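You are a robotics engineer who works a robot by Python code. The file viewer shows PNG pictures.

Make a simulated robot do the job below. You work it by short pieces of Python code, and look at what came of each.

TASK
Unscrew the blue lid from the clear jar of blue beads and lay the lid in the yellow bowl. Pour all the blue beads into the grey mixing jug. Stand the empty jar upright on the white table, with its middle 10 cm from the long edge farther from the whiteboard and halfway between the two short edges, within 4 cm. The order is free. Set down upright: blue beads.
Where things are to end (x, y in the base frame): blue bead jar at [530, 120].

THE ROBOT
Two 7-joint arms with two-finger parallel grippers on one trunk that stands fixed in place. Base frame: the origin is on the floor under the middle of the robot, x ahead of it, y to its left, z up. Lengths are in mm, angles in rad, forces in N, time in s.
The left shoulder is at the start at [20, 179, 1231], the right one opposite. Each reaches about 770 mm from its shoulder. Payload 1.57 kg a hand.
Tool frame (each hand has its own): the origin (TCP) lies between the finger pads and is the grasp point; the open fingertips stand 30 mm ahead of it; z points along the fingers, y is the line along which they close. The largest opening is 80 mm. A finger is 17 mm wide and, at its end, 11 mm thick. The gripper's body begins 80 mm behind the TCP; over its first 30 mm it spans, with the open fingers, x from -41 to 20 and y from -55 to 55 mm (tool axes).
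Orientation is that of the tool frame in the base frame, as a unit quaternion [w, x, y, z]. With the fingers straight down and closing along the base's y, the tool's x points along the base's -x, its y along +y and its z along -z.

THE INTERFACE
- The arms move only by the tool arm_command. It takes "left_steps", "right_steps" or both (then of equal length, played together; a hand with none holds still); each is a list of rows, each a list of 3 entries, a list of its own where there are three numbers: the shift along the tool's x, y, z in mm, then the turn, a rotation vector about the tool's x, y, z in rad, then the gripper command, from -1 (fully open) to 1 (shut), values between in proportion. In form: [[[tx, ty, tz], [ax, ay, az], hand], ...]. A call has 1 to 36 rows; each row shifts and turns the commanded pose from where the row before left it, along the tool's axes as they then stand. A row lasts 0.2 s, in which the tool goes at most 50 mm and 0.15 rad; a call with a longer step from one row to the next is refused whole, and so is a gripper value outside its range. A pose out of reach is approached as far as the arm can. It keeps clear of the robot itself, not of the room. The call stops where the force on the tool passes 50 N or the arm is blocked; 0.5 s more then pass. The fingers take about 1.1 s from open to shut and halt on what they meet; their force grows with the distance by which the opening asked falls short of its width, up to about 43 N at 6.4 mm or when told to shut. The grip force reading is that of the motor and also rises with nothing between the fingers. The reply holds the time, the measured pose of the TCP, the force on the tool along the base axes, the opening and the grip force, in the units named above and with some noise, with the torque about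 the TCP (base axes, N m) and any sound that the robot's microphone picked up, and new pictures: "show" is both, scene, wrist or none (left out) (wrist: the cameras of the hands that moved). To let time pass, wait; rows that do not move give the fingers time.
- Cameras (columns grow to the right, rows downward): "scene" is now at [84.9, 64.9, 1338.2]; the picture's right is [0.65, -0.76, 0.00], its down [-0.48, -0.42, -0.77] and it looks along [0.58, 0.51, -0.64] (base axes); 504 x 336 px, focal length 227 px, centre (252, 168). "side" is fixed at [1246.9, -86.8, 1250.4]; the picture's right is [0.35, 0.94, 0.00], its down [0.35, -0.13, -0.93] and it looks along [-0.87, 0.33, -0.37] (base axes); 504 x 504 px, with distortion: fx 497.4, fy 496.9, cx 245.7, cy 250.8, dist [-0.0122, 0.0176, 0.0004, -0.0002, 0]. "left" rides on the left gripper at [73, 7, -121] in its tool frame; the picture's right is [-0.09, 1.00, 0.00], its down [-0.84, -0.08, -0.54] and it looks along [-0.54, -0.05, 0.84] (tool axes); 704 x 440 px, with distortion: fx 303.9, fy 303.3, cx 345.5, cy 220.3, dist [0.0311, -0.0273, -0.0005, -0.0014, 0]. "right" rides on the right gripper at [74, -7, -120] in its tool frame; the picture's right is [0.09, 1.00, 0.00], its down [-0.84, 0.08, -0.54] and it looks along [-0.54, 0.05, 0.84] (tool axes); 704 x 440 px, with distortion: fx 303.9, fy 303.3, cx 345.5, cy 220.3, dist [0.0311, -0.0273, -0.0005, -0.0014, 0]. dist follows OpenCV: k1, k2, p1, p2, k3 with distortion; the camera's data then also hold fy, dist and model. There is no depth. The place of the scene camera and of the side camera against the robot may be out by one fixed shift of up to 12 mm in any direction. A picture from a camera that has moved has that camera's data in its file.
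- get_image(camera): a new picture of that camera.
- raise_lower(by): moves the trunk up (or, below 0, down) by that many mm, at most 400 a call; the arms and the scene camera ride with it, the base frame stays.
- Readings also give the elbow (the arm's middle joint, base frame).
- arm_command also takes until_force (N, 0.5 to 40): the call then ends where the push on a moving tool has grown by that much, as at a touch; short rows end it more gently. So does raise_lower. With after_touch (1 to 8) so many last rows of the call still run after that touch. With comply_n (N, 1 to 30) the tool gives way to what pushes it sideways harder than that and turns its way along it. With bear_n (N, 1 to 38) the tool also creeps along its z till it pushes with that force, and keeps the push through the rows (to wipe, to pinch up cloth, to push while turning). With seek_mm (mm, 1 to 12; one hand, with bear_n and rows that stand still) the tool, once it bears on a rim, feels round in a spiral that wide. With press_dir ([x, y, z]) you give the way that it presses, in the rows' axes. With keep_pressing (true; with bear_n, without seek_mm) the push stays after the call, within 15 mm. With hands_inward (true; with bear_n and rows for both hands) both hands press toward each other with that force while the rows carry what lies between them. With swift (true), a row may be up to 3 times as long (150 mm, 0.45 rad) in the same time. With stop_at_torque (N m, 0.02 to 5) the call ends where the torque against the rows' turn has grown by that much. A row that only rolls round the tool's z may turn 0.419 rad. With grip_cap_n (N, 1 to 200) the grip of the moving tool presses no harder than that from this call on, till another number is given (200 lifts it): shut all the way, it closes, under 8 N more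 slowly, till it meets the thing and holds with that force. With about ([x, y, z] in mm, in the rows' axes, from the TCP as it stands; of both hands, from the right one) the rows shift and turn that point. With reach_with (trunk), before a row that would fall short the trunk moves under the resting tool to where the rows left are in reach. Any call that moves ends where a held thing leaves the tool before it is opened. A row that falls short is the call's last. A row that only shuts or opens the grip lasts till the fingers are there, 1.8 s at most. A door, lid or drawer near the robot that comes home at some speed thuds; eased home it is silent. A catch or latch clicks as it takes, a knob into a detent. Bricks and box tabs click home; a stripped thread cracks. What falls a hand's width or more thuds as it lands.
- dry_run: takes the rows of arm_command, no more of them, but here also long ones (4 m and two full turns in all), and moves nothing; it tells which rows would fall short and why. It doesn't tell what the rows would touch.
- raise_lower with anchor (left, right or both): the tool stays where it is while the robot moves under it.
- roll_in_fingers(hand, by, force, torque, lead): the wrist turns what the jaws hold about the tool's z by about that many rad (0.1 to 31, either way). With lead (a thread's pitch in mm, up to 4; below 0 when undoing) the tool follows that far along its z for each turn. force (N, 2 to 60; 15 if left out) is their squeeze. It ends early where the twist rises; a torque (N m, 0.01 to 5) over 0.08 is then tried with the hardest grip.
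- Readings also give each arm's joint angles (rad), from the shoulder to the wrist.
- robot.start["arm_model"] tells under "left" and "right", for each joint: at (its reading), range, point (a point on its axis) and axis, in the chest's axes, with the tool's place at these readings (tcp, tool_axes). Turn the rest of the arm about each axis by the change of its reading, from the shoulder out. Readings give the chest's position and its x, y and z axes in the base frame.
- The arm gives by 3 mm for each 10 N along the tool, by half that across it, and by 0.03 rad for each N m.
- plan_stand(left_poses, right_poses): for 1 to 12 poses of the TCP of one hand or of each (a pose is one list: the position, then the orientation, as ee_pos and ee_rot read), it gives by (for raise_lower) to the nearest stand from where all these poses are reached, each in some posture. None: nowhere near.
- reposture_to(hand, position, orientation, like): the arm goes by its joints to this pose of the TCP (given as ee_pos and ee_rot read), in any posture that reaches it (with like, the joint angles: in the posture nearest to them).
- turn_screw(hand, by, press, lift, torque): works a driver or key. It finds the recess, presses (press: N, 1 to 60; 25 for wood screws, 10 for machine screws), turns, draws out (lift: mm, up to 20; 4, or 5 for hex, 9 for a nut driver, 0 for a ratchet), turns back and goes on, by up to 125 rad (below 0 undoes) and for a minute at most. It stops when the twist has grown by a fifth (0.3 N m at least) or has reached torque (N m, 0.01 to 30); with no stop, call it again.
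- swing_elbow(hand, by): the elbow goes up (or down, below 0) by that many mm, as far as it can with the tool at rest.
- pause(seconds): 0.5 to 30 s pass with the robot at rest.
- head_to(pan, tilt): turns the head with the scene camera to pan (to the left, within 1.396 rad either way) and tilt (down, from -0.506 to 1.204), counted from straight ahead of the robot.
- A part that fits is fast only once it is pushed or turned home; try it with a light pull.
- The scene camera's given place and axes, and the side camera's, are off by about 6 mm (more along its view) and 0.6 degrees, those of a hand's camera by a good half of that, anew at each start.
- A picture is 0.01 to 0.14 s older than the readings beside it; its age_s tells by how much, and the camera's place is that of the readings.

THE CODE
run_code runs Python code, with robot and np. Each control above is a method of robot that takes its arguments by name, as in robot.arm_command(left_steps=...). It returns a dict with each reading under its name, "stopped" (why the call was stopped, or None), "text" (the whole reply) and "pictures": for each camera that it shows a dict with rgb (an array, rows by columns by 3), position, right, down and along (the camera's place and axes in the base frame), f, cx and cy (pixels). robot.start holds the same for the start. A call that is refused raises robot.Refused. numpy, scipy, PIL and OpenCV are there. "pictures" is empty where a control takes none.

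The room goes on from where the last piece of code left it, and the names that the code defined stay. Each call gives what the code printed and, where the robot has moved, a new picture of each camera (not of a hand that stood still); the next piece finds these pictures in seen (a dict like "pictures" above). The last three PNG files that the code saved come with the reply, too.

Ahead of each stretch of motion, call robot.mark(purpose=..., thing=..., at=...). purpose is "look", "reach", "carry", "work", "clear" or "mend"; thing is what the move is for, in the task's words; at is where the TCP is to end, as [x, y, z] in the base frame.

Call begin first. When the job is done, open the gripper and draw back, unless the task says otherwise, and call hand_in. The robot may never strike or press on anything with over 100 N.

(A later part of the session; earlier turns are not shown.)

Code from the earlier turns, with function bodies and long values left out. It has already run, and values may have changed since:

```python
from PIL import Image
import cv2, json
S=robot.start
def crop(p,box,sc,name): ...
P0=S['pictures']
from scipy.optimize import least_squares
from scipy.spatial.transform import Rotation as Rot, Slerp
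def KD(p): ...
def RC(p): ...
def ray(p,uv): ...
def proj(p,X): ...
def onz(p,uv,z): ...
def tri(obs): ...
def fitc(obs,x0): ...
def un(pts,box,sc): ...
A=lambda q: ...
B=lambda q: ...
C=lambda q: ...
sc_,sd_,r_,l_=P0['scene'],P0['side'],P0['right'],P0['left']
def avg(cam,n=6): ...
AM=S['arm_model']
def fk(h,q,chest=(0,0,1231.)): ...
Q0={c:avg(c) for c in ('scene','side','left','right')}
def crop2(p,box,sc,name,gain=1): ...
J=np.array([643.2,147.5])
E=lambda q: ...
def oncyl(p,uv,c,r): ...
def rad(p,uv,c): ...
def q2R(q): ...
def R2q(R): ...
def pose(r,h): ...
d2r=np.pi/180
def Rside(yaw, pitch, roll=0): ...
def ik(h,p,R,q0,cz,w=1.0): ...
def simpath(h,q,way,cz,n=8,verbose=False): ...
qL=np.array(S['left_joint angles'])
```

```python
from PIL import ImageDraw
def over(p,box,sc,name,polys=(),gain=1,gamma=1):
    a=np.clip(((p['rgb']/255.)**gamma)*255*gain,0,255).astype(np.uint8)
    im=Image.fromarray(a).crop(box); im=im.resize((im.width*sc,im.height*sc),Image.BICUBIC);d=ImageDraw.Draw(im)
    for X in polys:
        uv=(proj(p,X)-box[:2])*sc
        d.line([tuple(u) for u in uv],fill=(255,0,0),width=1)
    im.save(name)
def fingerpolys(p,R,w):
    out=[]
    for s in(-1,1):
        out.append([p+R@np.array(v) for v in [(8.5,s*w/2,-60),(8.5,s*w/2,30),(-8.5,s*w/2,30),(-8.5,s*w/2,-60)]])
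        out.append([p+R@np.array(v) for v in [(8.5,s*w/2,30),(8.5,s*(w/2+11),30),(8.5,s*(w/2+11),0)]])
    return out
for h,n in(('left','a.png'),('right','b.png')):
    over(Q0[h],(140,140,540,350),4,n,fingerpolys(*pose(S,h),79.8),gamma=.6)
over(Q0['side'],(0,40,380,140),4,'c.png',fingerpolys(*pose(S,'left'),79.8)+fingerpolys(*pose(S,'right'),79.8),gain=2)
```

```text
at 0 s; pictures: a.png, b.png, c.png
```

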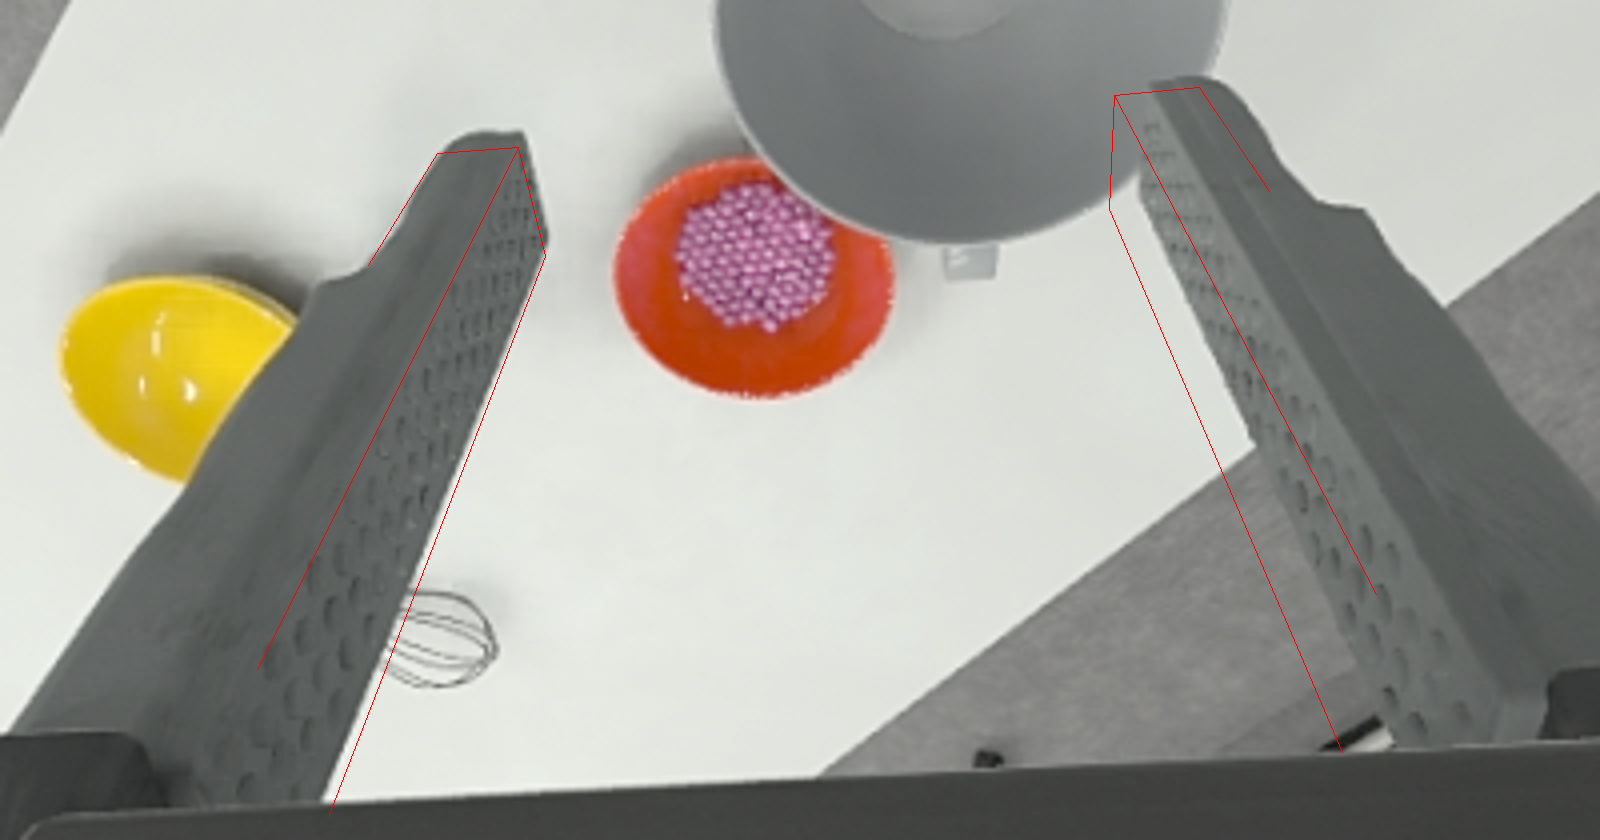

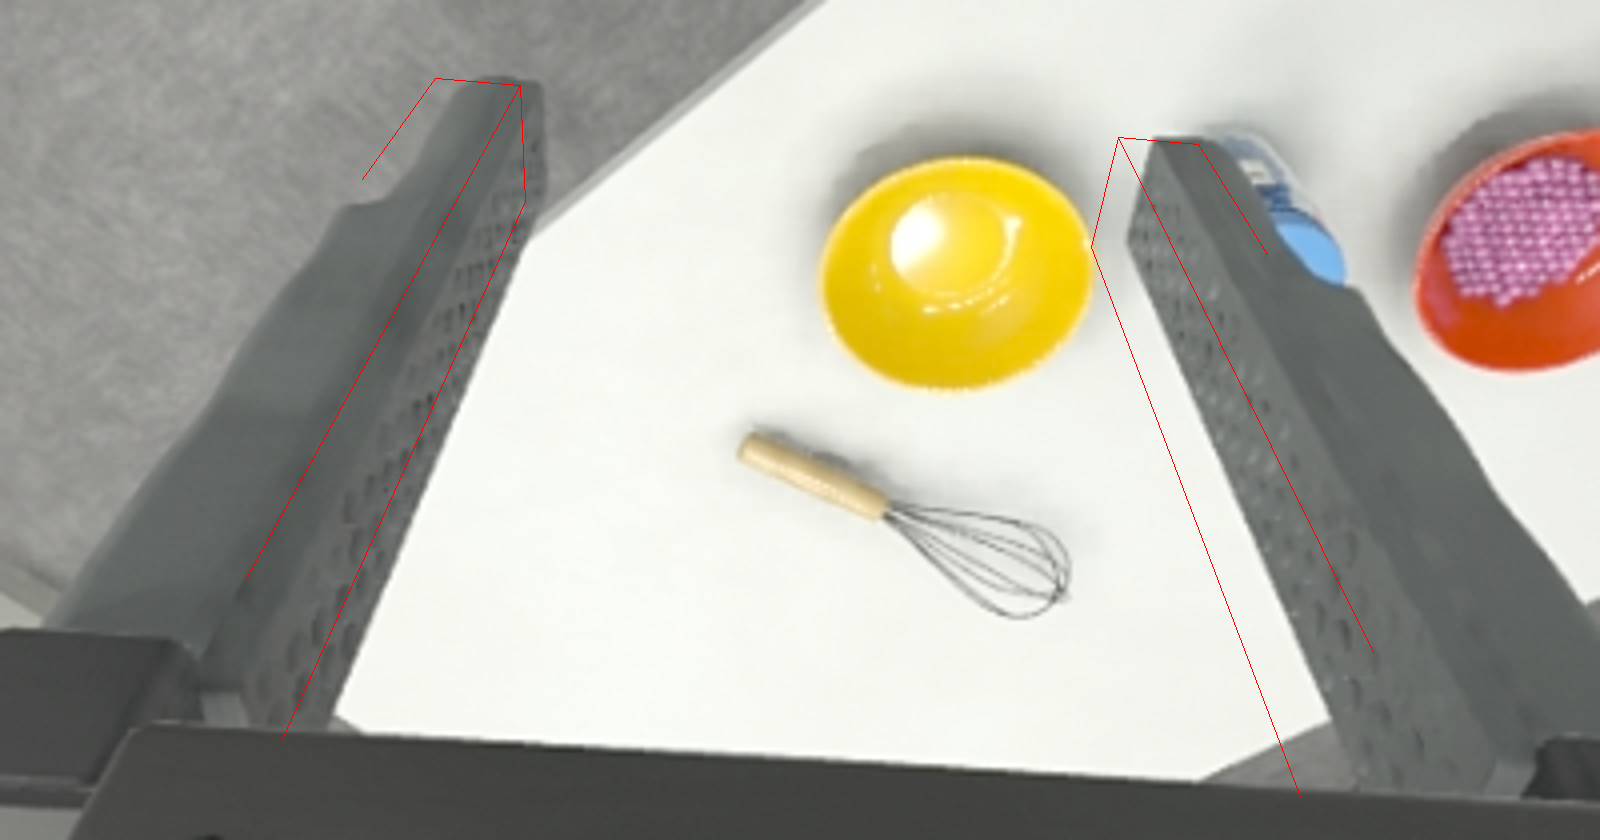

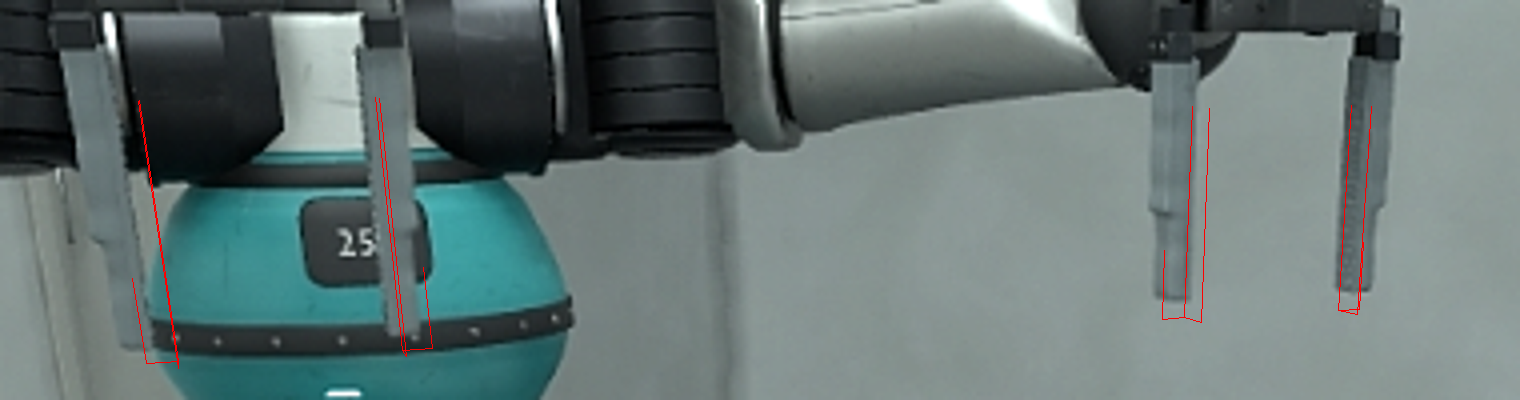

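```python
def corr(p,c):
    # c: shift (cam axes) and turn (cam axes)
    q=dict(p);M=RC(p);q['position']=np.array(p['position'])+c[:3]@M
    M2=Rot.from_rotvec(c[3:6]).as_matrix().T@M;q['right'],q['down'],q['along']=M2;return q
F=lambda q:un(q,(140,140),4);G=lambda q:un(q,(0,0),4);H=lambda q:un(q,(180,0),7);L3=lambda q:un(q,(140,40),3);S16=lambda q:un(q,(325,175),16)
circ={'lid':[('scene',S16([(275,260),(320,195),(400,174),(500,190),(590,255),(627,330),(600,392),(520,418),(420,405),(320,345)])),('side',E([(141,245),(200,160),(350,125),(490,155),(561,245),(510,315),(350,352),(200,320)])),('right',F([(1290,224),(1322,236),(1341,258),(1345,278)]))],
'yel':[('scene',A([(807,350),(830,316),(880,307),(960,325),(1030,380),(1057,440),(1035,480),(975,492),(900,465),(830,405)])),('side',B([(63,725),(110,640),(200,593),(280,581),(380,600),(440,650),(455,695),(420,770),(340,822),(240,840),(150,826),(85,780)])),('right',C([(105,450),(130,390),(210,357),(285,385),(311,440),(280,505),(205,534),(135,510)])),('left',F([(59,355),(90,295),(160,276),(90,428),(160,474)]))],
'red':[('scene',A([(385,170),(460,145),(540,170),(573,220),(550,265),(490,283),(420,260)])),('side',B([(760,465),(800,412),(900,388),(1000,405),(1070,450),(1092,495),(1050,550),(950,572),(850,555),(785,515)])),('right',C([(550,465),(580,385),(690,336),(755,360),(772,410),(725,480),(630,519),(570,502)])),('left',F([(614,275),(660,190),(750,158),(660,364),(760,398),(860,360),(895,285)]))],
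'jug':[('scene',A([(86,190),(120,125),(230,85),(320,108),(379,190),(340,255),(240,284)])),('side',B([(760,140),(800,190),(900,225),(1000,233),(1100,215),(1155,165),(1110,112),(1000,80)])),('left',L3([(535,300),(570,195),(620,145),(850,150),(922,280),(700,484),(600,445),(820,455)])),('right',C([(848,330),(880,235),(960,145),(880,405),(970,427),(1100,378)]))]}
edge={'scene':[(100,293),(300,279),(503,264)],'side':B([(0,643),(200,462),(715,0)]),'right':F([(828,0),(680,119),(535,236)]),'left':L3([(212,0),(0,402)])}
tips={'left':(F([(524,132),(549,238),(1149,82),(1139,194)])),'right':(F([(543,83),(547,197),(1153,137),(1127,242)]))}
cams=['scene','side','left','right'];names=list(circ)
def unpack(x): return {c:x[6*i:6*i+6] for i,c in enumerate(cams)},{n:x[24+4*i:28+4*i] for i,n in enumerate(names)},x[40:43],x[43:45]
def bres(x):
    cc,ci,ed,fw=unpack(x);P={c:corr(Q0[c],cc[c]) for c in cams};r=[]
    for c in cams:
        s=(5,.4*d2r) if c in('scene','side') else (2.2,.25*d2r)
        r+=list(cc[c][:3]/s[0])+list(cc[c][3:]/s[1])
    for n in names:
        for c,uv in circ[n]:
            X=onz(P[c],uv,ci[n][2]);r+=list((np.linalg.norm(X[:,:2]-ci[n][:2],axis=1)-ci[n][3])/1.5)
    for c,uv in edge.items():
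        X=onz(P[c],uv,ed[2]);r+=list((X[:,0]*np.cos(ed[0])+X[:,1]*np.sin(ed[0])-ed[1])/2.5)
    for h in('left','right'):
        p,R=pose(S,h);T=[p+R@np.array([a*8.5,s*fw[0],fw[1]]) for s in(-1,1) for a in(1,-1)]
        r+=list((proj(P[h],T)-tips[h]).ravel()/1.)
        T=[p+R@np.array([0,s*(fw[0]+5),fw[1]]) for s in(-1,1)]
        r+=list((proj(P['side'],T)-G({'left':[(1173,459),(1354,450)],'right':[(137,507),(404,494)]}[h])).ravel()/.8)
        if h=='left': r+=list((proj(P['scene'],T)-H([(610,768),(376,682)])).ravel()/1.)
    r+=[(fw[1]-30)/.7]
    return np.array(r)
x0=np.r_[np.zeros(24),643,147,847,31.6,685,20,792,67,644,306,794,67,497,405,865,92,.785,360,752,41.5,30]
s=least_squares(bres,x0,x_scale='jac');CC,CI,ED,FW=unpack(s.x)
print(np.sqrt(np.mean(s.fun**2)));print(CC);print(CI);print(ED,FW)
print('sd',np.sqrt(np.diag(np.linalg.inv(s.jac.T@s.jac)))[24:])
Pc={c:corr(Q0[c],CC[c]) for c in cams};J=CI['lid'][:2]
print('lid top',oncyl(Pc['side'],E([(350,352)]),J,31.6),'lid bot',oncyl(Pc['side'],E([(350,420)]),J,31.6),'jar bot',oncyl(Pc['side'],E([(350,880)]),J,32))
for uv in [(140,250),(562,250),(128,450),(572,450),(135,740),(570,740)]: print(uv,rad(Pc['side'],E([uv]),J))
print('target from edge',530*np.cos(ED[0])+120*np.sin(ED[0])-ED[1])
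u=np.array([np.sin(ED[0]),-np.cos(ED[0])])
print('short edges',(onz(Pc['scene'],[(135,156),(85,254)],ED[2])[:,:2]-[530,120])@u,(onz(Pc['scene'],[(455,145),(480,164)],ED[2])[:,:2]-[530,120])@u)
```

```text
0.6391194482364144
{'scene': array([-1.186, -0.142,  6.487, -0.009,  0.003,  0.001]), 'side': array([ 1.055,  2.949,  6.919, -0.005,  0.002,  0.007]), 'left': array([-1.792,  2.024,  0.691,  0.   , -0.003, -0.006]), 'right': array([-3.743, -0.036, -1.866, -0.004, -0.001,  0.002])}
{'lid': array([643.519, 147.476, 840.496,  31.308]), 'yel': array([685.491,  20.023, 787.339,  66.839]), 'red': array([646.923, 306.134, 787.339,  67.45 ]), 'jug': array([501.412, 404.81 , 858.28 ,  91.839])}
[  0.779 363.567 748.526] [41.41  30.026]
sd [1.169 0.953 1.293 0.343 1.295 0.976 1.458 0.31  1.162 1.052 1.42  0.311 1.013 0.968 1.292 0.38  0.003 1.572 2.062 0.304 0.653]
lid top [673.027 136.168 840.853] lid bot [673.018 136.145 829.219] jar bot [673.327 135.835 746.892]
(140, 250) (np.float64(31.427971551703344), np.float64(839.0233257855249))
(562, 250) (np.float64(31.978030319079707), np.float64(838.9561276173882))
(128, 450) (np.float64(33.91061673579569), np.float64(803.5164464729837))
(572, 450) (np.float64(34.00337217929557), np.float64(803.4366415822648))
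(135, 740) (np.float64(33.849455982034584), np.float64(749.4118248523679))
(570, 740) (np.float64(34.492848156778074), np.float64(749.4116854674551))
target from edge 97.76861970887518
short edges [-718.975 -710.956] [710.513 709.206]
at 0 s; pictures: none, as the robot has not moved
```

```python
from scipy.interpolate import CubicSpline, PchipInterpolator
last=S
def rows_from(poses,p,R,g):
    rows=[]
    for i,(p2,R2) in enumerate(poses):
        gi=g[i] if hasattr(g,'__len__') else g
        rows.append([[float(v) for v in R.T@(p2-p)],[float(v) for v in Rot.from_matrix(R.T@R2).as_rotvec()],float(gi)]);p,R=p2,R2
    return rows
def ease(n,a=0.25):
    t=(np.arange(n)+.5)/n;v=np.minimum(1,np.minimum(t,1-t)/a+.08);s=np.cumsum(v);return s/s[-1]
def mx(rows): return max(np.linalg.norm(r[0]) for r in rows).round(1),max(np.linalg.norm(r[1]) for r in rows).round(3)
def bez(P,t):
    P=[np.array(p,float) for p in P]
    while len(P)>1: P=[a+(b-a)*t for a,b in zip(P[:-1],P[1:])]
    return P[0]
def slerp(R1,R2,t): return R1@Rot.from_rotvec(Rot.from_matrix(R1.T@R2).as_rotvec()*t).as_matrix()
TZ=747.;ALPHA=16
Rg=Rside(5,ALPHA);pg=np.array([J[0],J[1],TZ+41]);ppre=pg-Rg[:,2]*85
print(robot.plan_stand(left_poses=[list(map(float,pg))+R2q(Rg)])['text'])
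robot.mark(purpose='reach',thing='jar of blue beads',at=[float(v) for v in pg])
last=robot.raise_lower(by=-220);print(last['text'])
p,R=pose(last,'left')
n=30
poses=[(bez([p,p+[20,-90,0],ppre-Rg[:,2]*70+[0,0,20],ppre],t),Rside(5*t,90+(ALPHA-90)*t,-180*(1-t))) for t in ease(n,.15)]
rowsL=rows_from(poses,p,R,-1);print(mx(rowsL))
d=robot.dry_run(left_steps=rowsL);print(d['text'],d.keys())
q=np.array(last['left_joint angles']);cz=last['chest position'][2]
for i,(a,b) in enumerate(poses):
    q,e=ik('left',a,b,q,cz)
    if i%3==2: pts=fk('left',q,(0,0,cz))[2];print(a.round(),q.round(2),round(e,1),pts[3].round(),pts[5].round())
```

```text
by: -200.0
time_s: 3.5
left_ee_pos: [420.4, 361.8, 946.6]
left_ee_rot: [0.0, -0.001, 1.0, 0.0]
left_contact_force: [0.8, -0.4, -0.2]
left_torque: [-0.01, -0.01, 0.01]
left_gripper_width: 79.8
left_gripper_force: 0.0
left_joint angles: [1.702, 1.061, -1.248, 1.407, 1.564, -2.011, 0.356]
left_elbow: [184.9, 419.8, 1044.2]
right_ee_pos: [458.7, -63.3, 953.4]
right_ee_rot: [0.001, 0.0, 1.0, 0.001]
right_contact_force: [-0.1, 0.8, 0.0]
right_torque: [-0.02, -0.05, 0.04]
right_gripper_width: 79.7
right_gripper_force: 0.0
right_joint angles: [1.751, 0.368, -1.318, 1.319, -1.482, 1.918, -2.152]
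right_elbow: [293.1, -259.1, 1067.1]
trunk travel left (down, up): [-64.0, 506.0]
chest position: [-0.2, -0.3, 1011.5]
chest axes: [[1.0, 0.0, -0.0001], [0.0, 1.0, 0.0], [0.0001, 0.0, 1.0]]
head pan, tilt: [0.714, 0.689]
(np.float64(13.6), np.float64(0.128))
every row is in reach dict_keys(['stopped', 'text', 'every row is in reach', 'pictures'])
[423. 349. 946.] [ 1.73  1.09 -1.29  1.49  1.59 -1.94  0.27] 0.0 [ 176.  424. 1044.] [ 411.  349. 1156.]
[432. 317. 940.] [ 1.71  1.12 -1.3   1.68  1.56 -1.79  0.07] 0.0 [ 169.  430. 1040.] [ 390.  316. 1146.]
[444. 282. 929.] [ 1.68  1.13 -1.31  1.85  1.48 -1.64 -0.13] 0.0 [ 167.  431. 1035.] [ 372.  280. 1126.]
[458. 248. 913.] [ 1.64  1.11 -1.35  1.98  1.32 -1.5  -0.32] 0.0 [ 172.  429. 1028.] [ 358.  244. 1097.]
[474. 215. 894.] [ 1.58  1.07 -1.4   2.08  1.1  -1.4  -0.5 ] 0.0 [ 185.  421. 1018.] [ 347.  210. 1061.]
[491. 186. 873.] [ 1.52  1.   -1.47  2.13  0.83 -1.34 -0.68] 0.0 [ 201.  409. 1004.] [ 342.  178. 1021.]
[511. 163. 853.] [ 1.44  0.92 -1.55  2.12  0.54 -1.31 -0.88] 0.0 [218. 393. 987.] [341. 153. 976.]
[532. 147. 833.] [ 1.37  0.83 -1.62  2.05  0.26 -1.29 -1.1 ] 0.0 [232. 376. 967.] [346. 134. 931.]
[553. 140. 817.] [ 1.31  0.77 -1.69  1.95  0.01 -1.26 -1.31] 0.0 [241. 361. 950.] [355. 124. 888.]
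[562. 140. 811.] [ 1.29  0.74 -1.71  1.89 -0.09 -1.24 -1.4 ] 0.0 [244. 355. 943.] [361. 123. 869.]
at 4 s; pictures: scene, right, left, side
```

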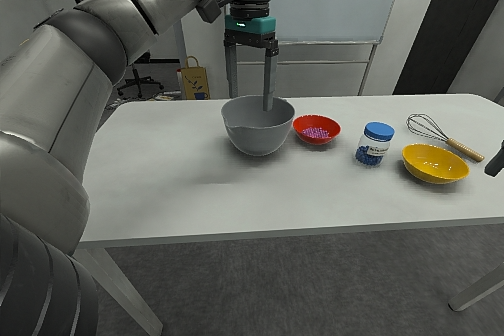

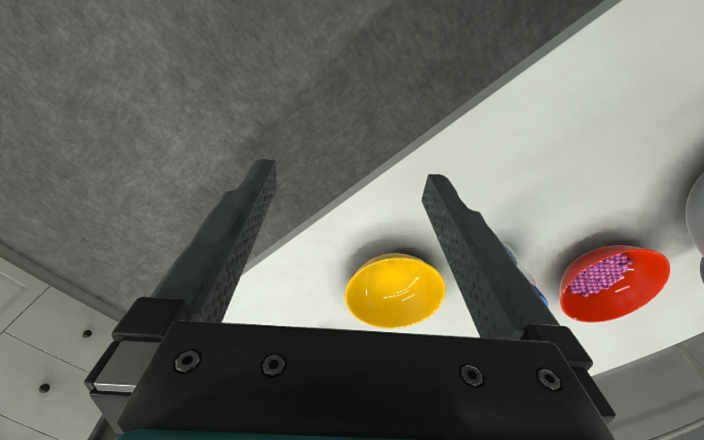

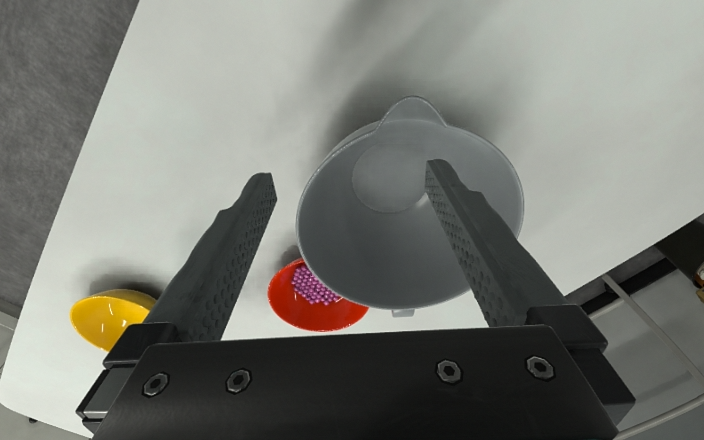

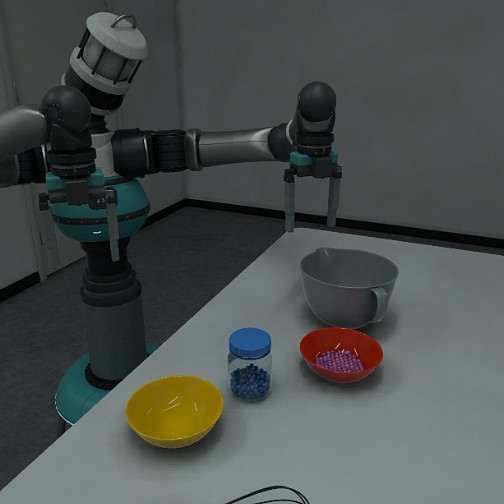

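```python
Q1=dict(seen);S1=last
robot.mark(purpose='reach',thing='jar of blue beads',at=[float(v) for v in pg])
last=robot.arm_command(left_steps=rowsL);print(last['text'])
def circle(c,r,R=np.eye(3),n=48):
    t=np.linspace(0,2*np.pi,n+1);return np.array(c)+ (np.c_[np.cos(t),np.sin(t),0*t]*r)@R.T
Q2={'left':avg('left',4)};S2=last
pl=corr(Q2['left'],CC['left'])
over(pl,(230,30,470,230),5,'a.png',[circle([*J,840.5],31.3),circle([*J,829],31.3),circle([*J,748],34),circle([*J,810],34)])
over(pl,(230,30,470,230),5,'b.png',[])
```

```text
time_s: 9.9
left_ee_pos: [561.7, 141.5, 809.7]
left_ee_rot: [-0.026, 0.8, 0.033, 0.599]
left_contact_force: [0.1, 0.1, 0.2]
left_torque: [0.01, -0.02, 0.0]
left_gripper_width: 79.8
left_gripper_force: 0.1
left_joint angles: [1.443, 0.717, -1.911, 1.894, -0.051, -1.243, -1.274]
left_elbow: [256.5, 350.9, 971.1]
right_ee_pos: [458.6, -63.2, 953.1]
right_ee_rot: [0.001, 0.0, 1.0, 0.001]
right_contact_force: [-0.2, -0.1, 0.5]
right_torque: [0.04, 0.02, -0.01]
right_gripper_width: 79.7
right_gripper_force: 0.1
right_joint angles: [1.751, 0.367, -1.318, 1.318, -1.48, 1.918, -2.154]
right_elbow: [293.1, -259.1, 1067.1]
left joints allow a turn about the tool's z of: [2.269, -5.76]
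trunk travel left (down, up): [-64.0, 506.0]
chest position: [0.5, 0.2, 1011.0]
chest axes: [[1.0, 0.0, 0.0], [0.0, 1.0, -0.0001], [0.0, 0.0001, 1.0]]
head pan, tilt: [0.714, 0.689]
at 10 s; pictures: scene, left, side, a.png, b.png
```

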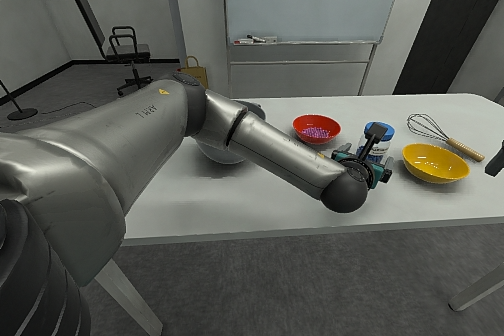

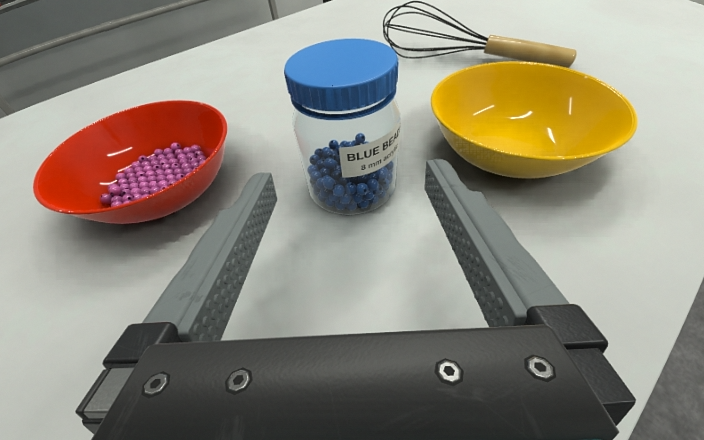

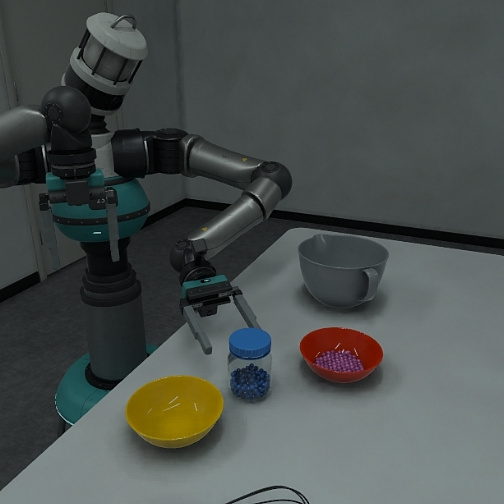

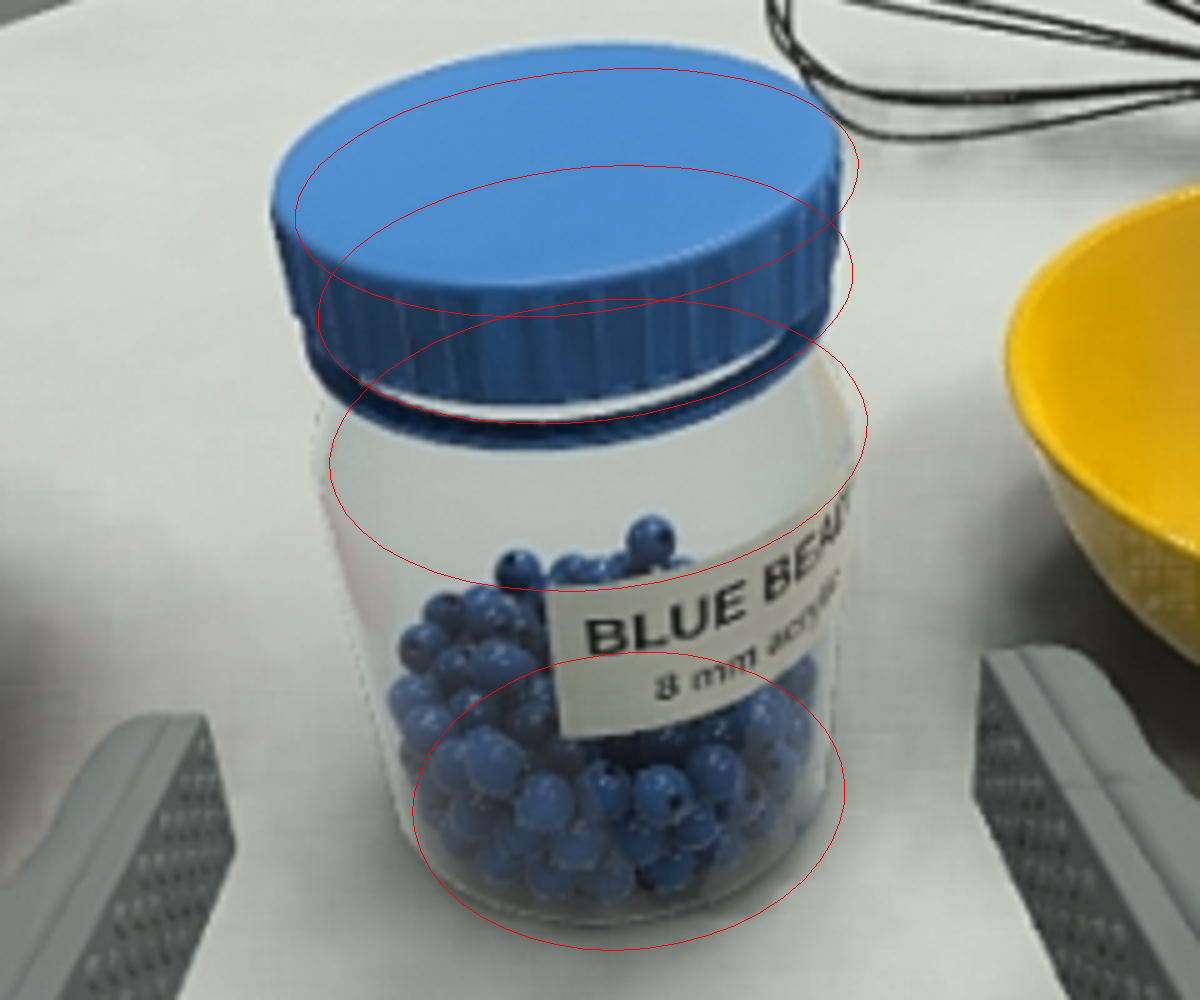

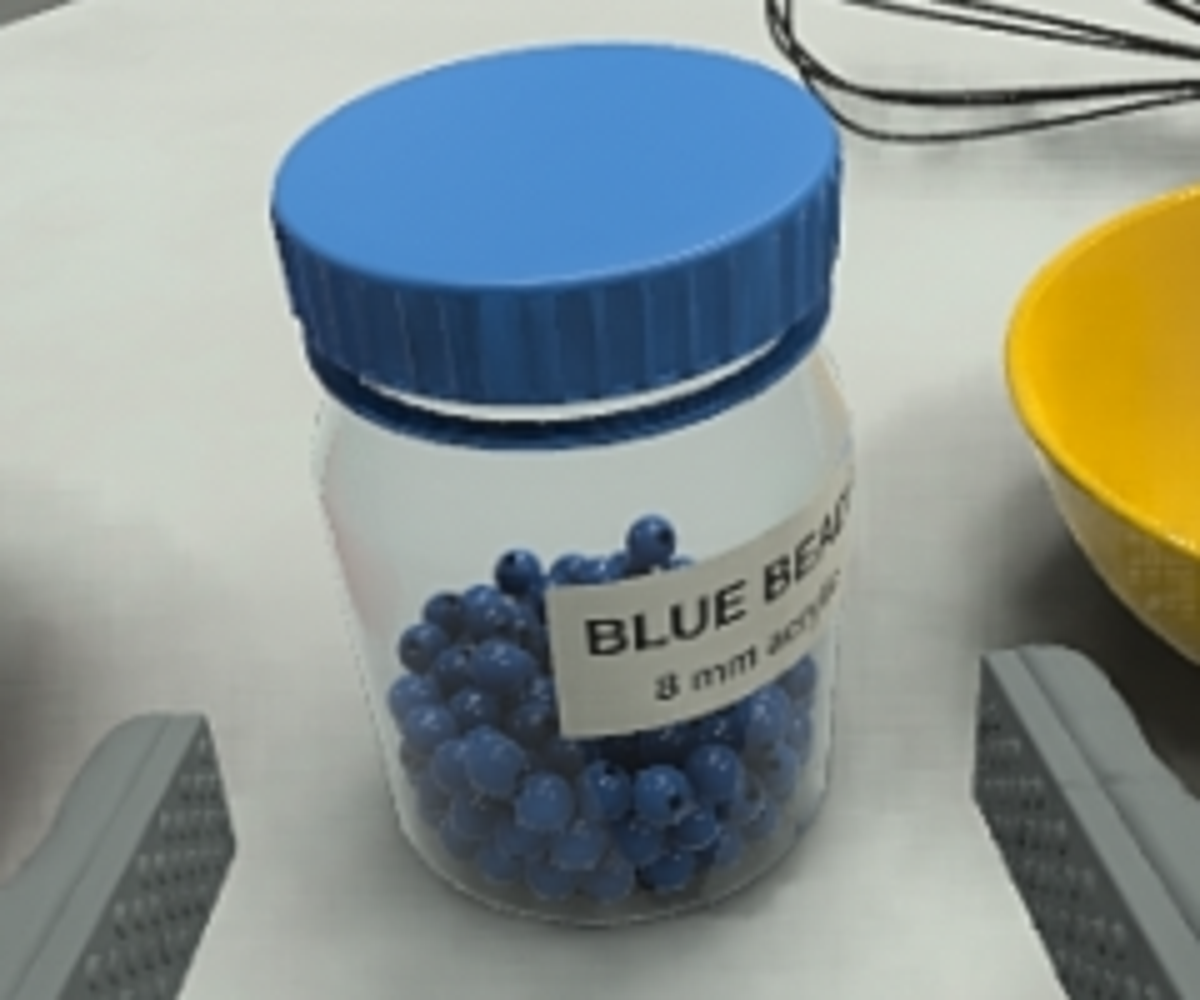

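```python
Q2['side']=avg('side',4);Q2['scene']=avg('scene',4)
ps=corr(Q2['side'],CC['side']);pc=corr(Q2['scene'],CC['scene'])
jg=CI['jug']
over(ps,(280,215,420,335),8,'a.png',[circle(jg[:3],jg[3])],gain=1.7)
over(pc,(170,80,330,180),7,'b.png',[circle(jg[:3],jg[3])])
over(corr(Q1['side'],CC['side']),(280,215,420,335),8,'c.png',[circle(jg[:3],jg[3])],gain=1.7)
rim=np.r_[circle(jg[:3],jg[3]),[[394,404,858]]]
handpts=np.array([[a*8.5,s*w,z] for a in(-1,1) for s in(-1,1) for w in(40,57) for z in(30,0,-40,-80)]+[[x,y,z] for x in(-41,20) for y in(-55,0,55) for z in(-80,-120)]+[[x,y,z] for x in(60,105) for y in(-20,30) for z in(-110,-150)])
print('hand clearance',min(np.linalg.norm((a+handpts@b.T)[:,None]-rim[None],axis=2).min() for a,b in poses))
```

```text
hand clearance 50.46720238256657
at 10 s; pictures: a.png, b.png, c.png
```

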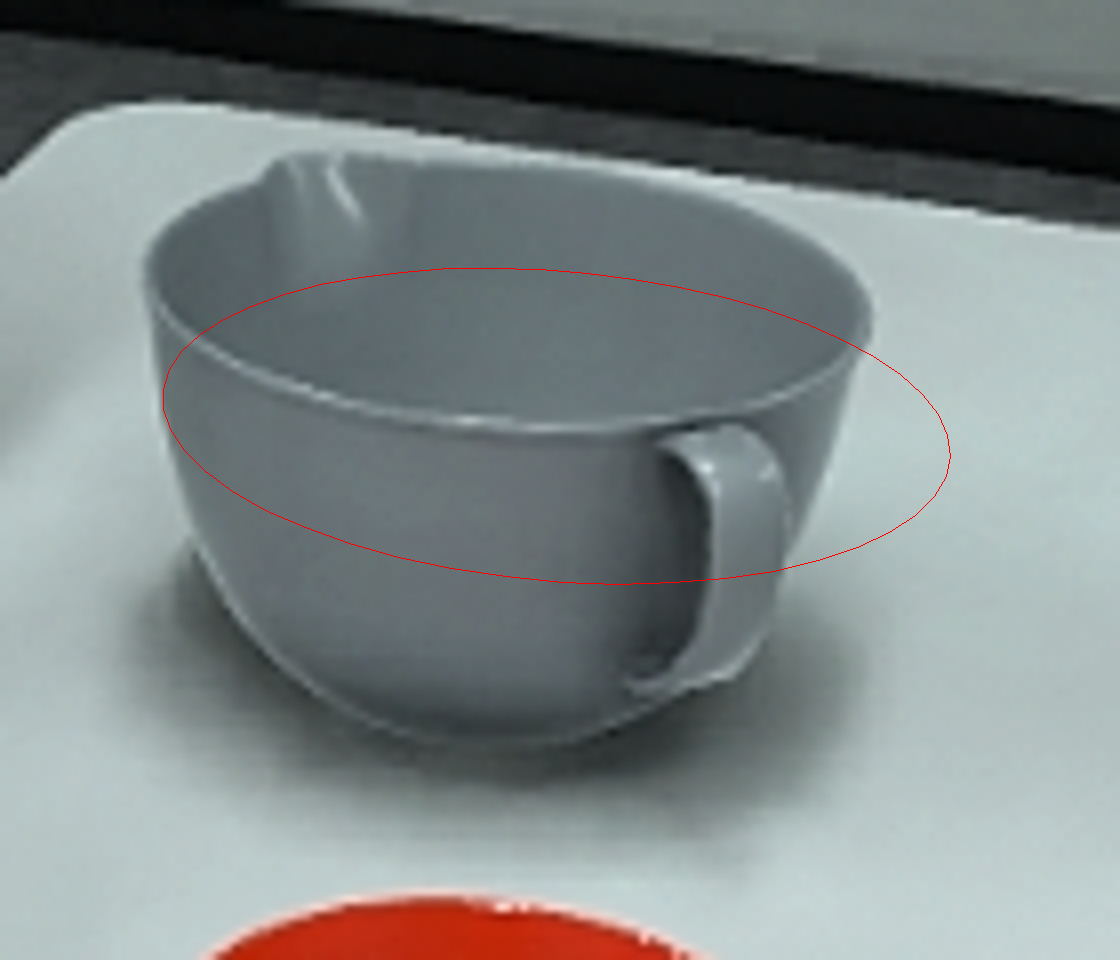

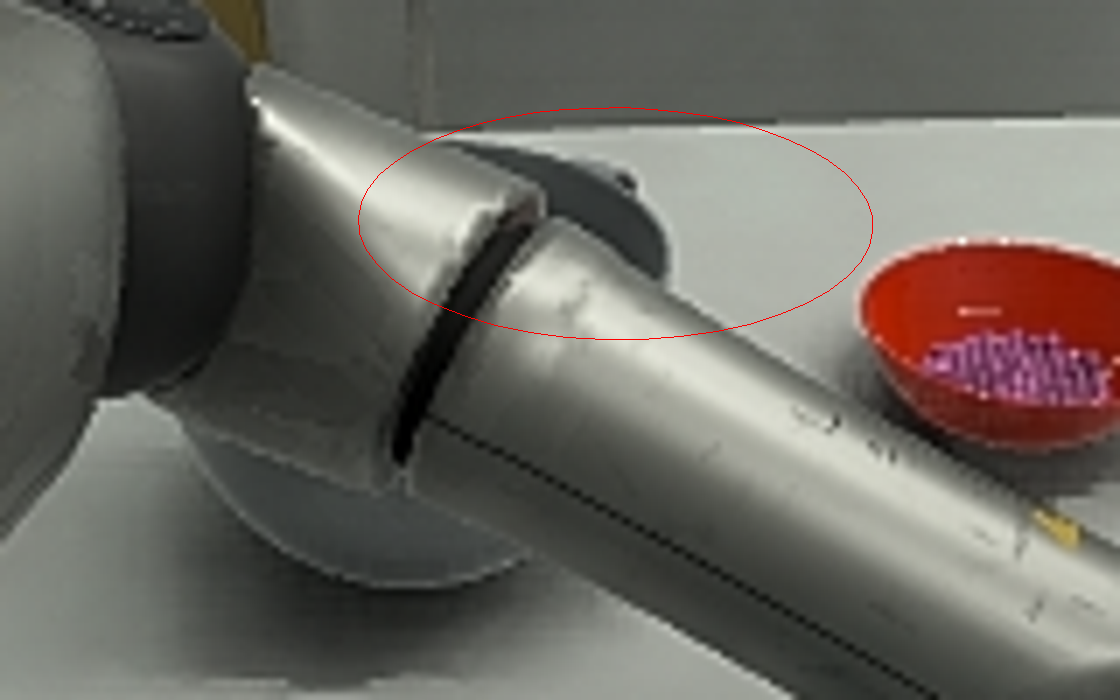

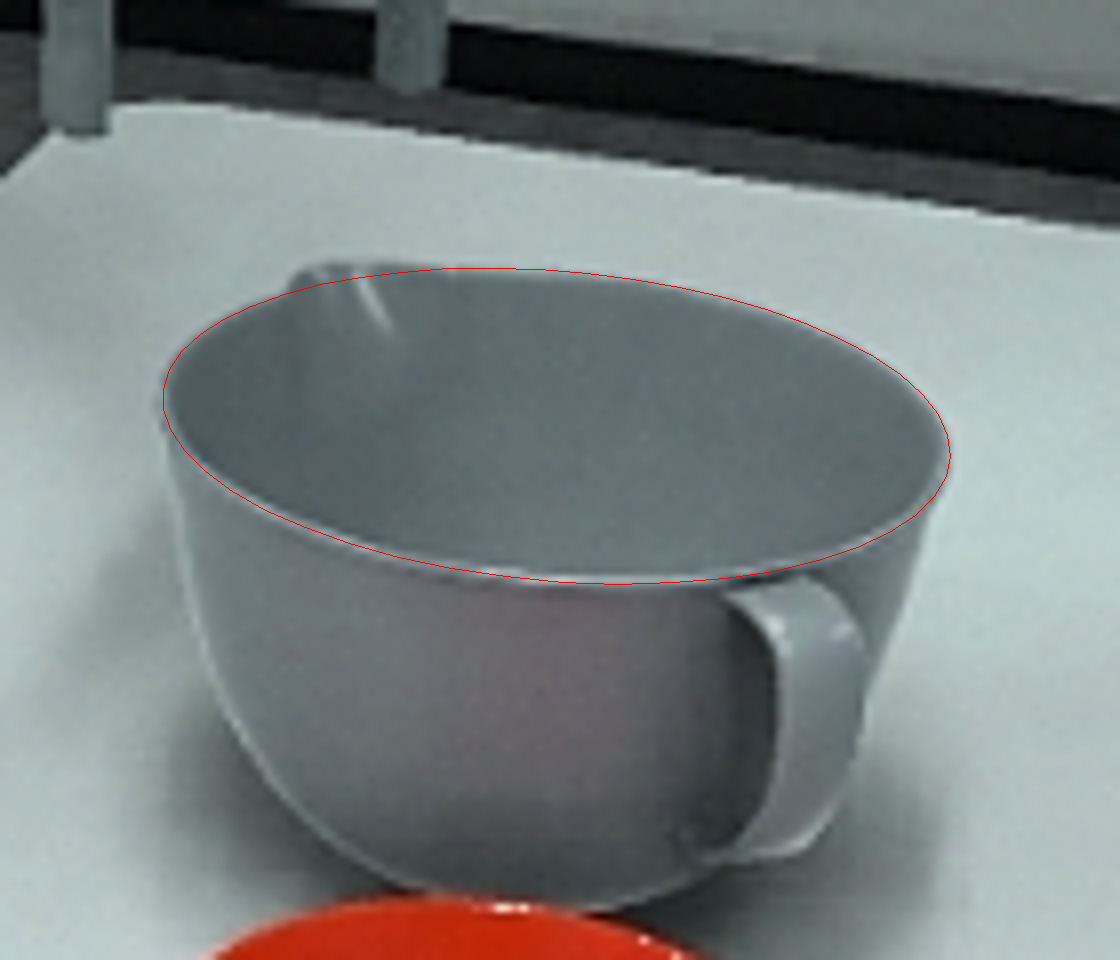

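```python
K8=lambda q:un(q,(280,215),8);K7=lambda q:un(q,(170,80),7);K5=lambda q:un(q,(230,30),5)
o=[(ps,K8([(146,275),(200,340),(330,400),(480,425),(620,430),(760,405),(872,320),(820,245),(700,190),(560,163)])),(pc,K7([(450,141),(560,163),(640,205),(668,260)]))]
print('jug free',fitc(o,[400,450,858,92]))
s=least_squares(lambda x:np.concatenate([np.linalg.norm(onz(p,uv,jg[2])[:,:2]-x,axis=1)-jg[3] for p,uv in o]),[400,450]);print(s.x,s.fun.round(1),'shift',s.x-jg[:2]);JUG=s.x
print('spout',onz(ps,K8([(305,153)]),858)[0,:2]-JUG,'before',onz(ps,K8([(335,264)]),858)[0,:2]-jg[:2])
lidL=K5([(272,205),(320,130),(450,65),(620,42),(760,62),(838,135),(790,205),(660,265),(500,287),(350,265)])
print('lid',fitc([(pl,lidL)]+[(Pc[c],uv) for c,uv in circ['lid']],CI['lid']))
print('lid',fitc([(pl,lidL),(ps,circ['lid'][1][1])],CI['lid']))
p,R=pose(last,'left')
over(ps,(170,265,290,410),7,'a.png',fingerpolys(p,R,82.8),gain=1.7)
print('yellow',fitc([(pl,[(431,100),(455,71),(510,61),(580,72),(637,120),(600,149),(530,157),(460,137)])]+[(Pc[c],uv) for c,uv in circ['yel']],CI['yel']))
over(pl,(410,40,660,200),5,'b.png',[circle(CI['yel'][:3],CI['yel'][3])])
```

```text
jug free (array([426.79 , 437.766, 858.541,  91.938]), np.float64(1.0893355293238987))
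[426.761 438.158] [ 0.8 -0.9  1.1  0.1  1.  -1.  -1.1 -1.4  0.7  1.2  2.9 -0.2 -0.3 -0.5] shift [-74.652  33.347]
spout [-105.062   -1.82 ] before [-102.917   -1.268]
lid (array([644.563, 147.784, 842.299,  31.404]), np.float64(2.0132264039852905))
lid (array([646.364, 148.293, 842.436,  31.486]), np.float64(1.1057653596161474))
yellow (array([686.301,  20.319, 788.734,  66.905]), np.float64(1.9748777722904545))
at 10 s; pictures: a.png, b.png
```

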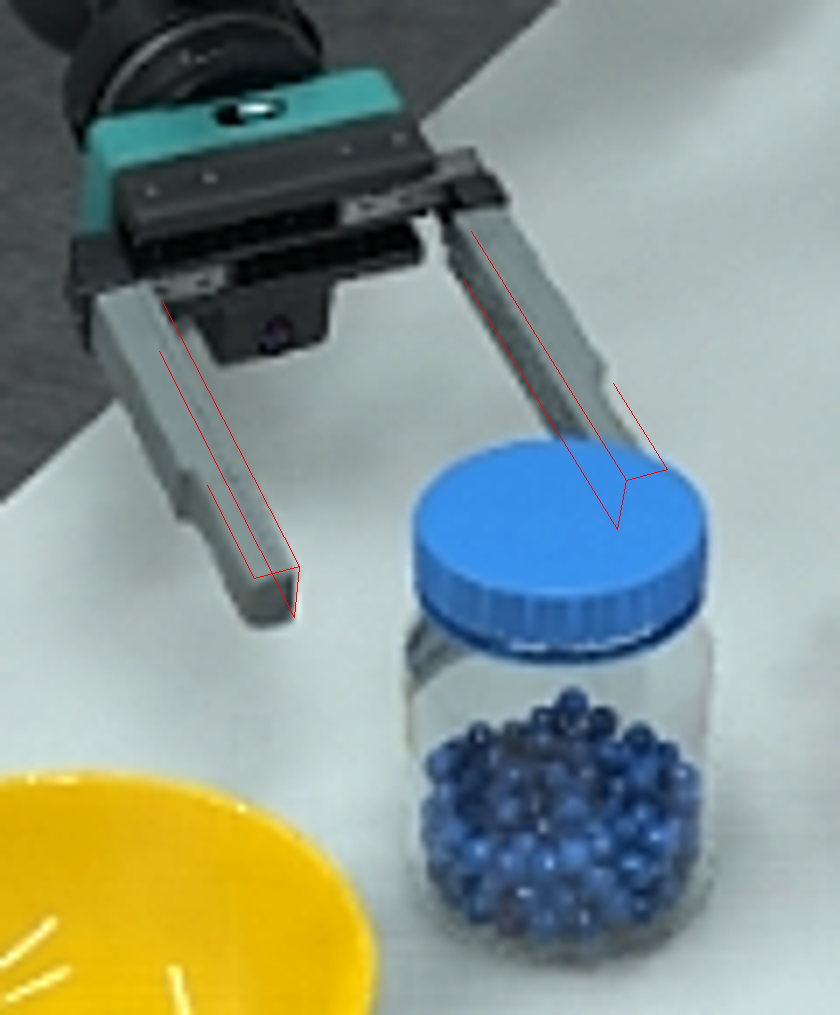

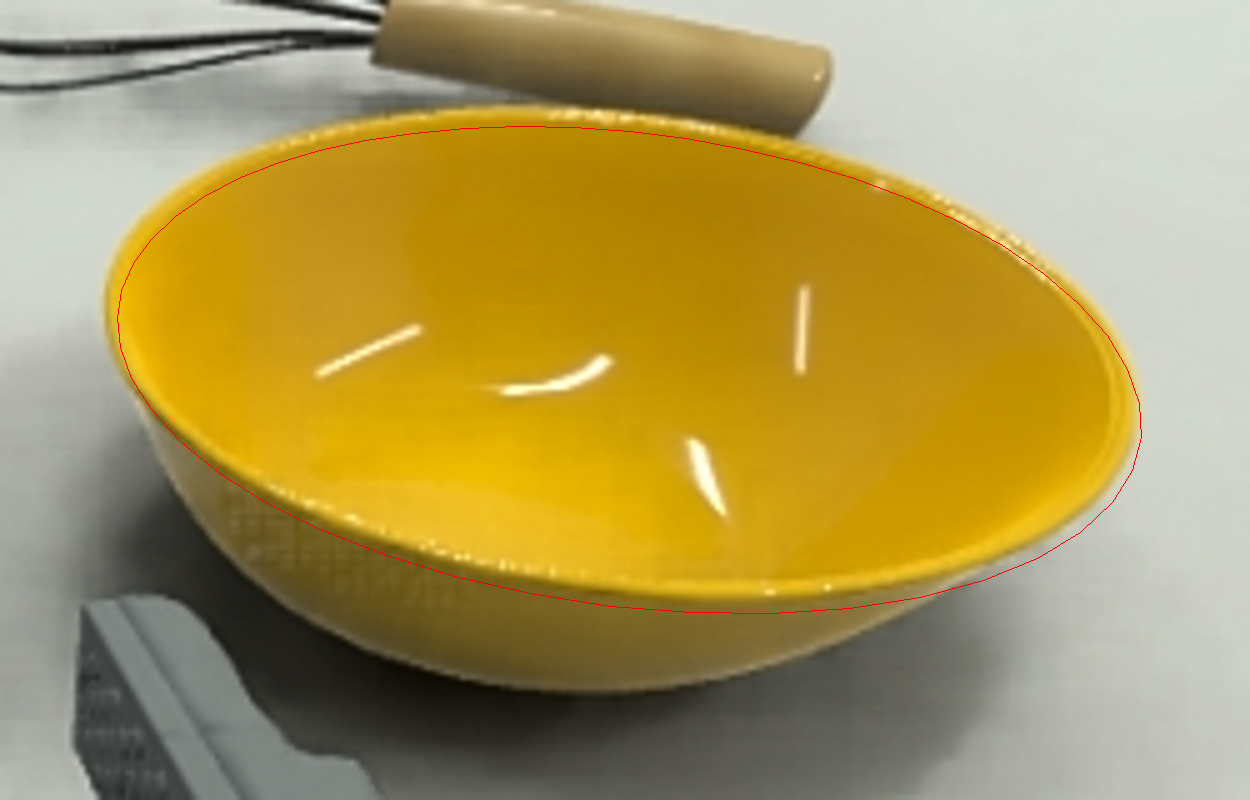

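```python
J=np.array([645.5,149.3]);TZ=749.;LIDZ=842.4
pg=np.array([J[0],J[1],TZ+40])-Rg[:,2]*6
p,R=pose(last,'left')
poses=[(p+(pg-p)*t,slerp(R,Rg,t)) for t in ease(8,.35)]
robot.mark(purpose='reach',thing='jar of blue beads',at=[float(v) for v in pg])
Z=[0.,0.,0.]
rows=rows_from(poses,p,R,-1)+[[Z,Z,-1],[Z,Z,1],[Z,Z,1]]
last=robot.arm_command(left_steps=rows);print(last['text'])
S3=last;Q3={'left':avg('left',4),'side':avg('side',4)}
polys=[circle([*J,LIDZ],31.4),circle([*J,LIDZ-12.3],31.4),circle([*J,TZ+1],34),circle([*J,812],34)]
over(corr(Q3['left'],CC['left']),(200,10,500,310),4,'a.png',polys)
over(corr(Q3['side'],CC['side']),(190,295,300,420),8,'b.png',polys,gain=1.7)
```

```text
time_s: 13.0
left_ee_pos: [641.7, 148.6, 792.4]
left_ee_rot: [-0.027, 0.797, 0.038, 0.603]
left_contact_force: [-0.3, 0.8, 0.6]
left_mean force: [-0.04, -0.04, 0.09]
left_torque: [0.01, -0.01, 0.01]
left_gripper_width: 66.1
left_gripper_force: 42.7
left_joint angles: [1.407, 0.565, -1.892, 1.473, -0.047, -0.988, -1.243]
left_elbow: [274.2, 310.3, 962.1]
right_ee_pos: [458.6, -63.3, 952.9]
right_ee_rot: [0.001, 0.0, 1.0, 0.001]
right_contact_force: [-0.2, 0.3, 0.0]
right_mean force: [-0.2, -0.1, 0.16]
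right_torque: [-0.02, -0.03, -0.01]
right_gripper_width: 79.7
right_gripper_force: 0.0
right_joint angles: [1.749, 0.368, -1.318, 1.321, -1.482, 1.916, -2.152]
right_elbow: [295.9, -256.9, 1069.0]
left joints allow a turn about the tool's z of: [2.269, -5.236]
trunk travel left (down, up): [-64.0, 506.0]
chest position: [0.0, -0.4, 1012.1]
chest axes: [[1.0, 0.0, 0.0], [0.0, 1.0, 0.0], [0.0, 0.0, 1.0]]
head pan, tilt: [0.714, 0.689]
at 13 s; pictures: scene, left, side, a.png, b.png
```

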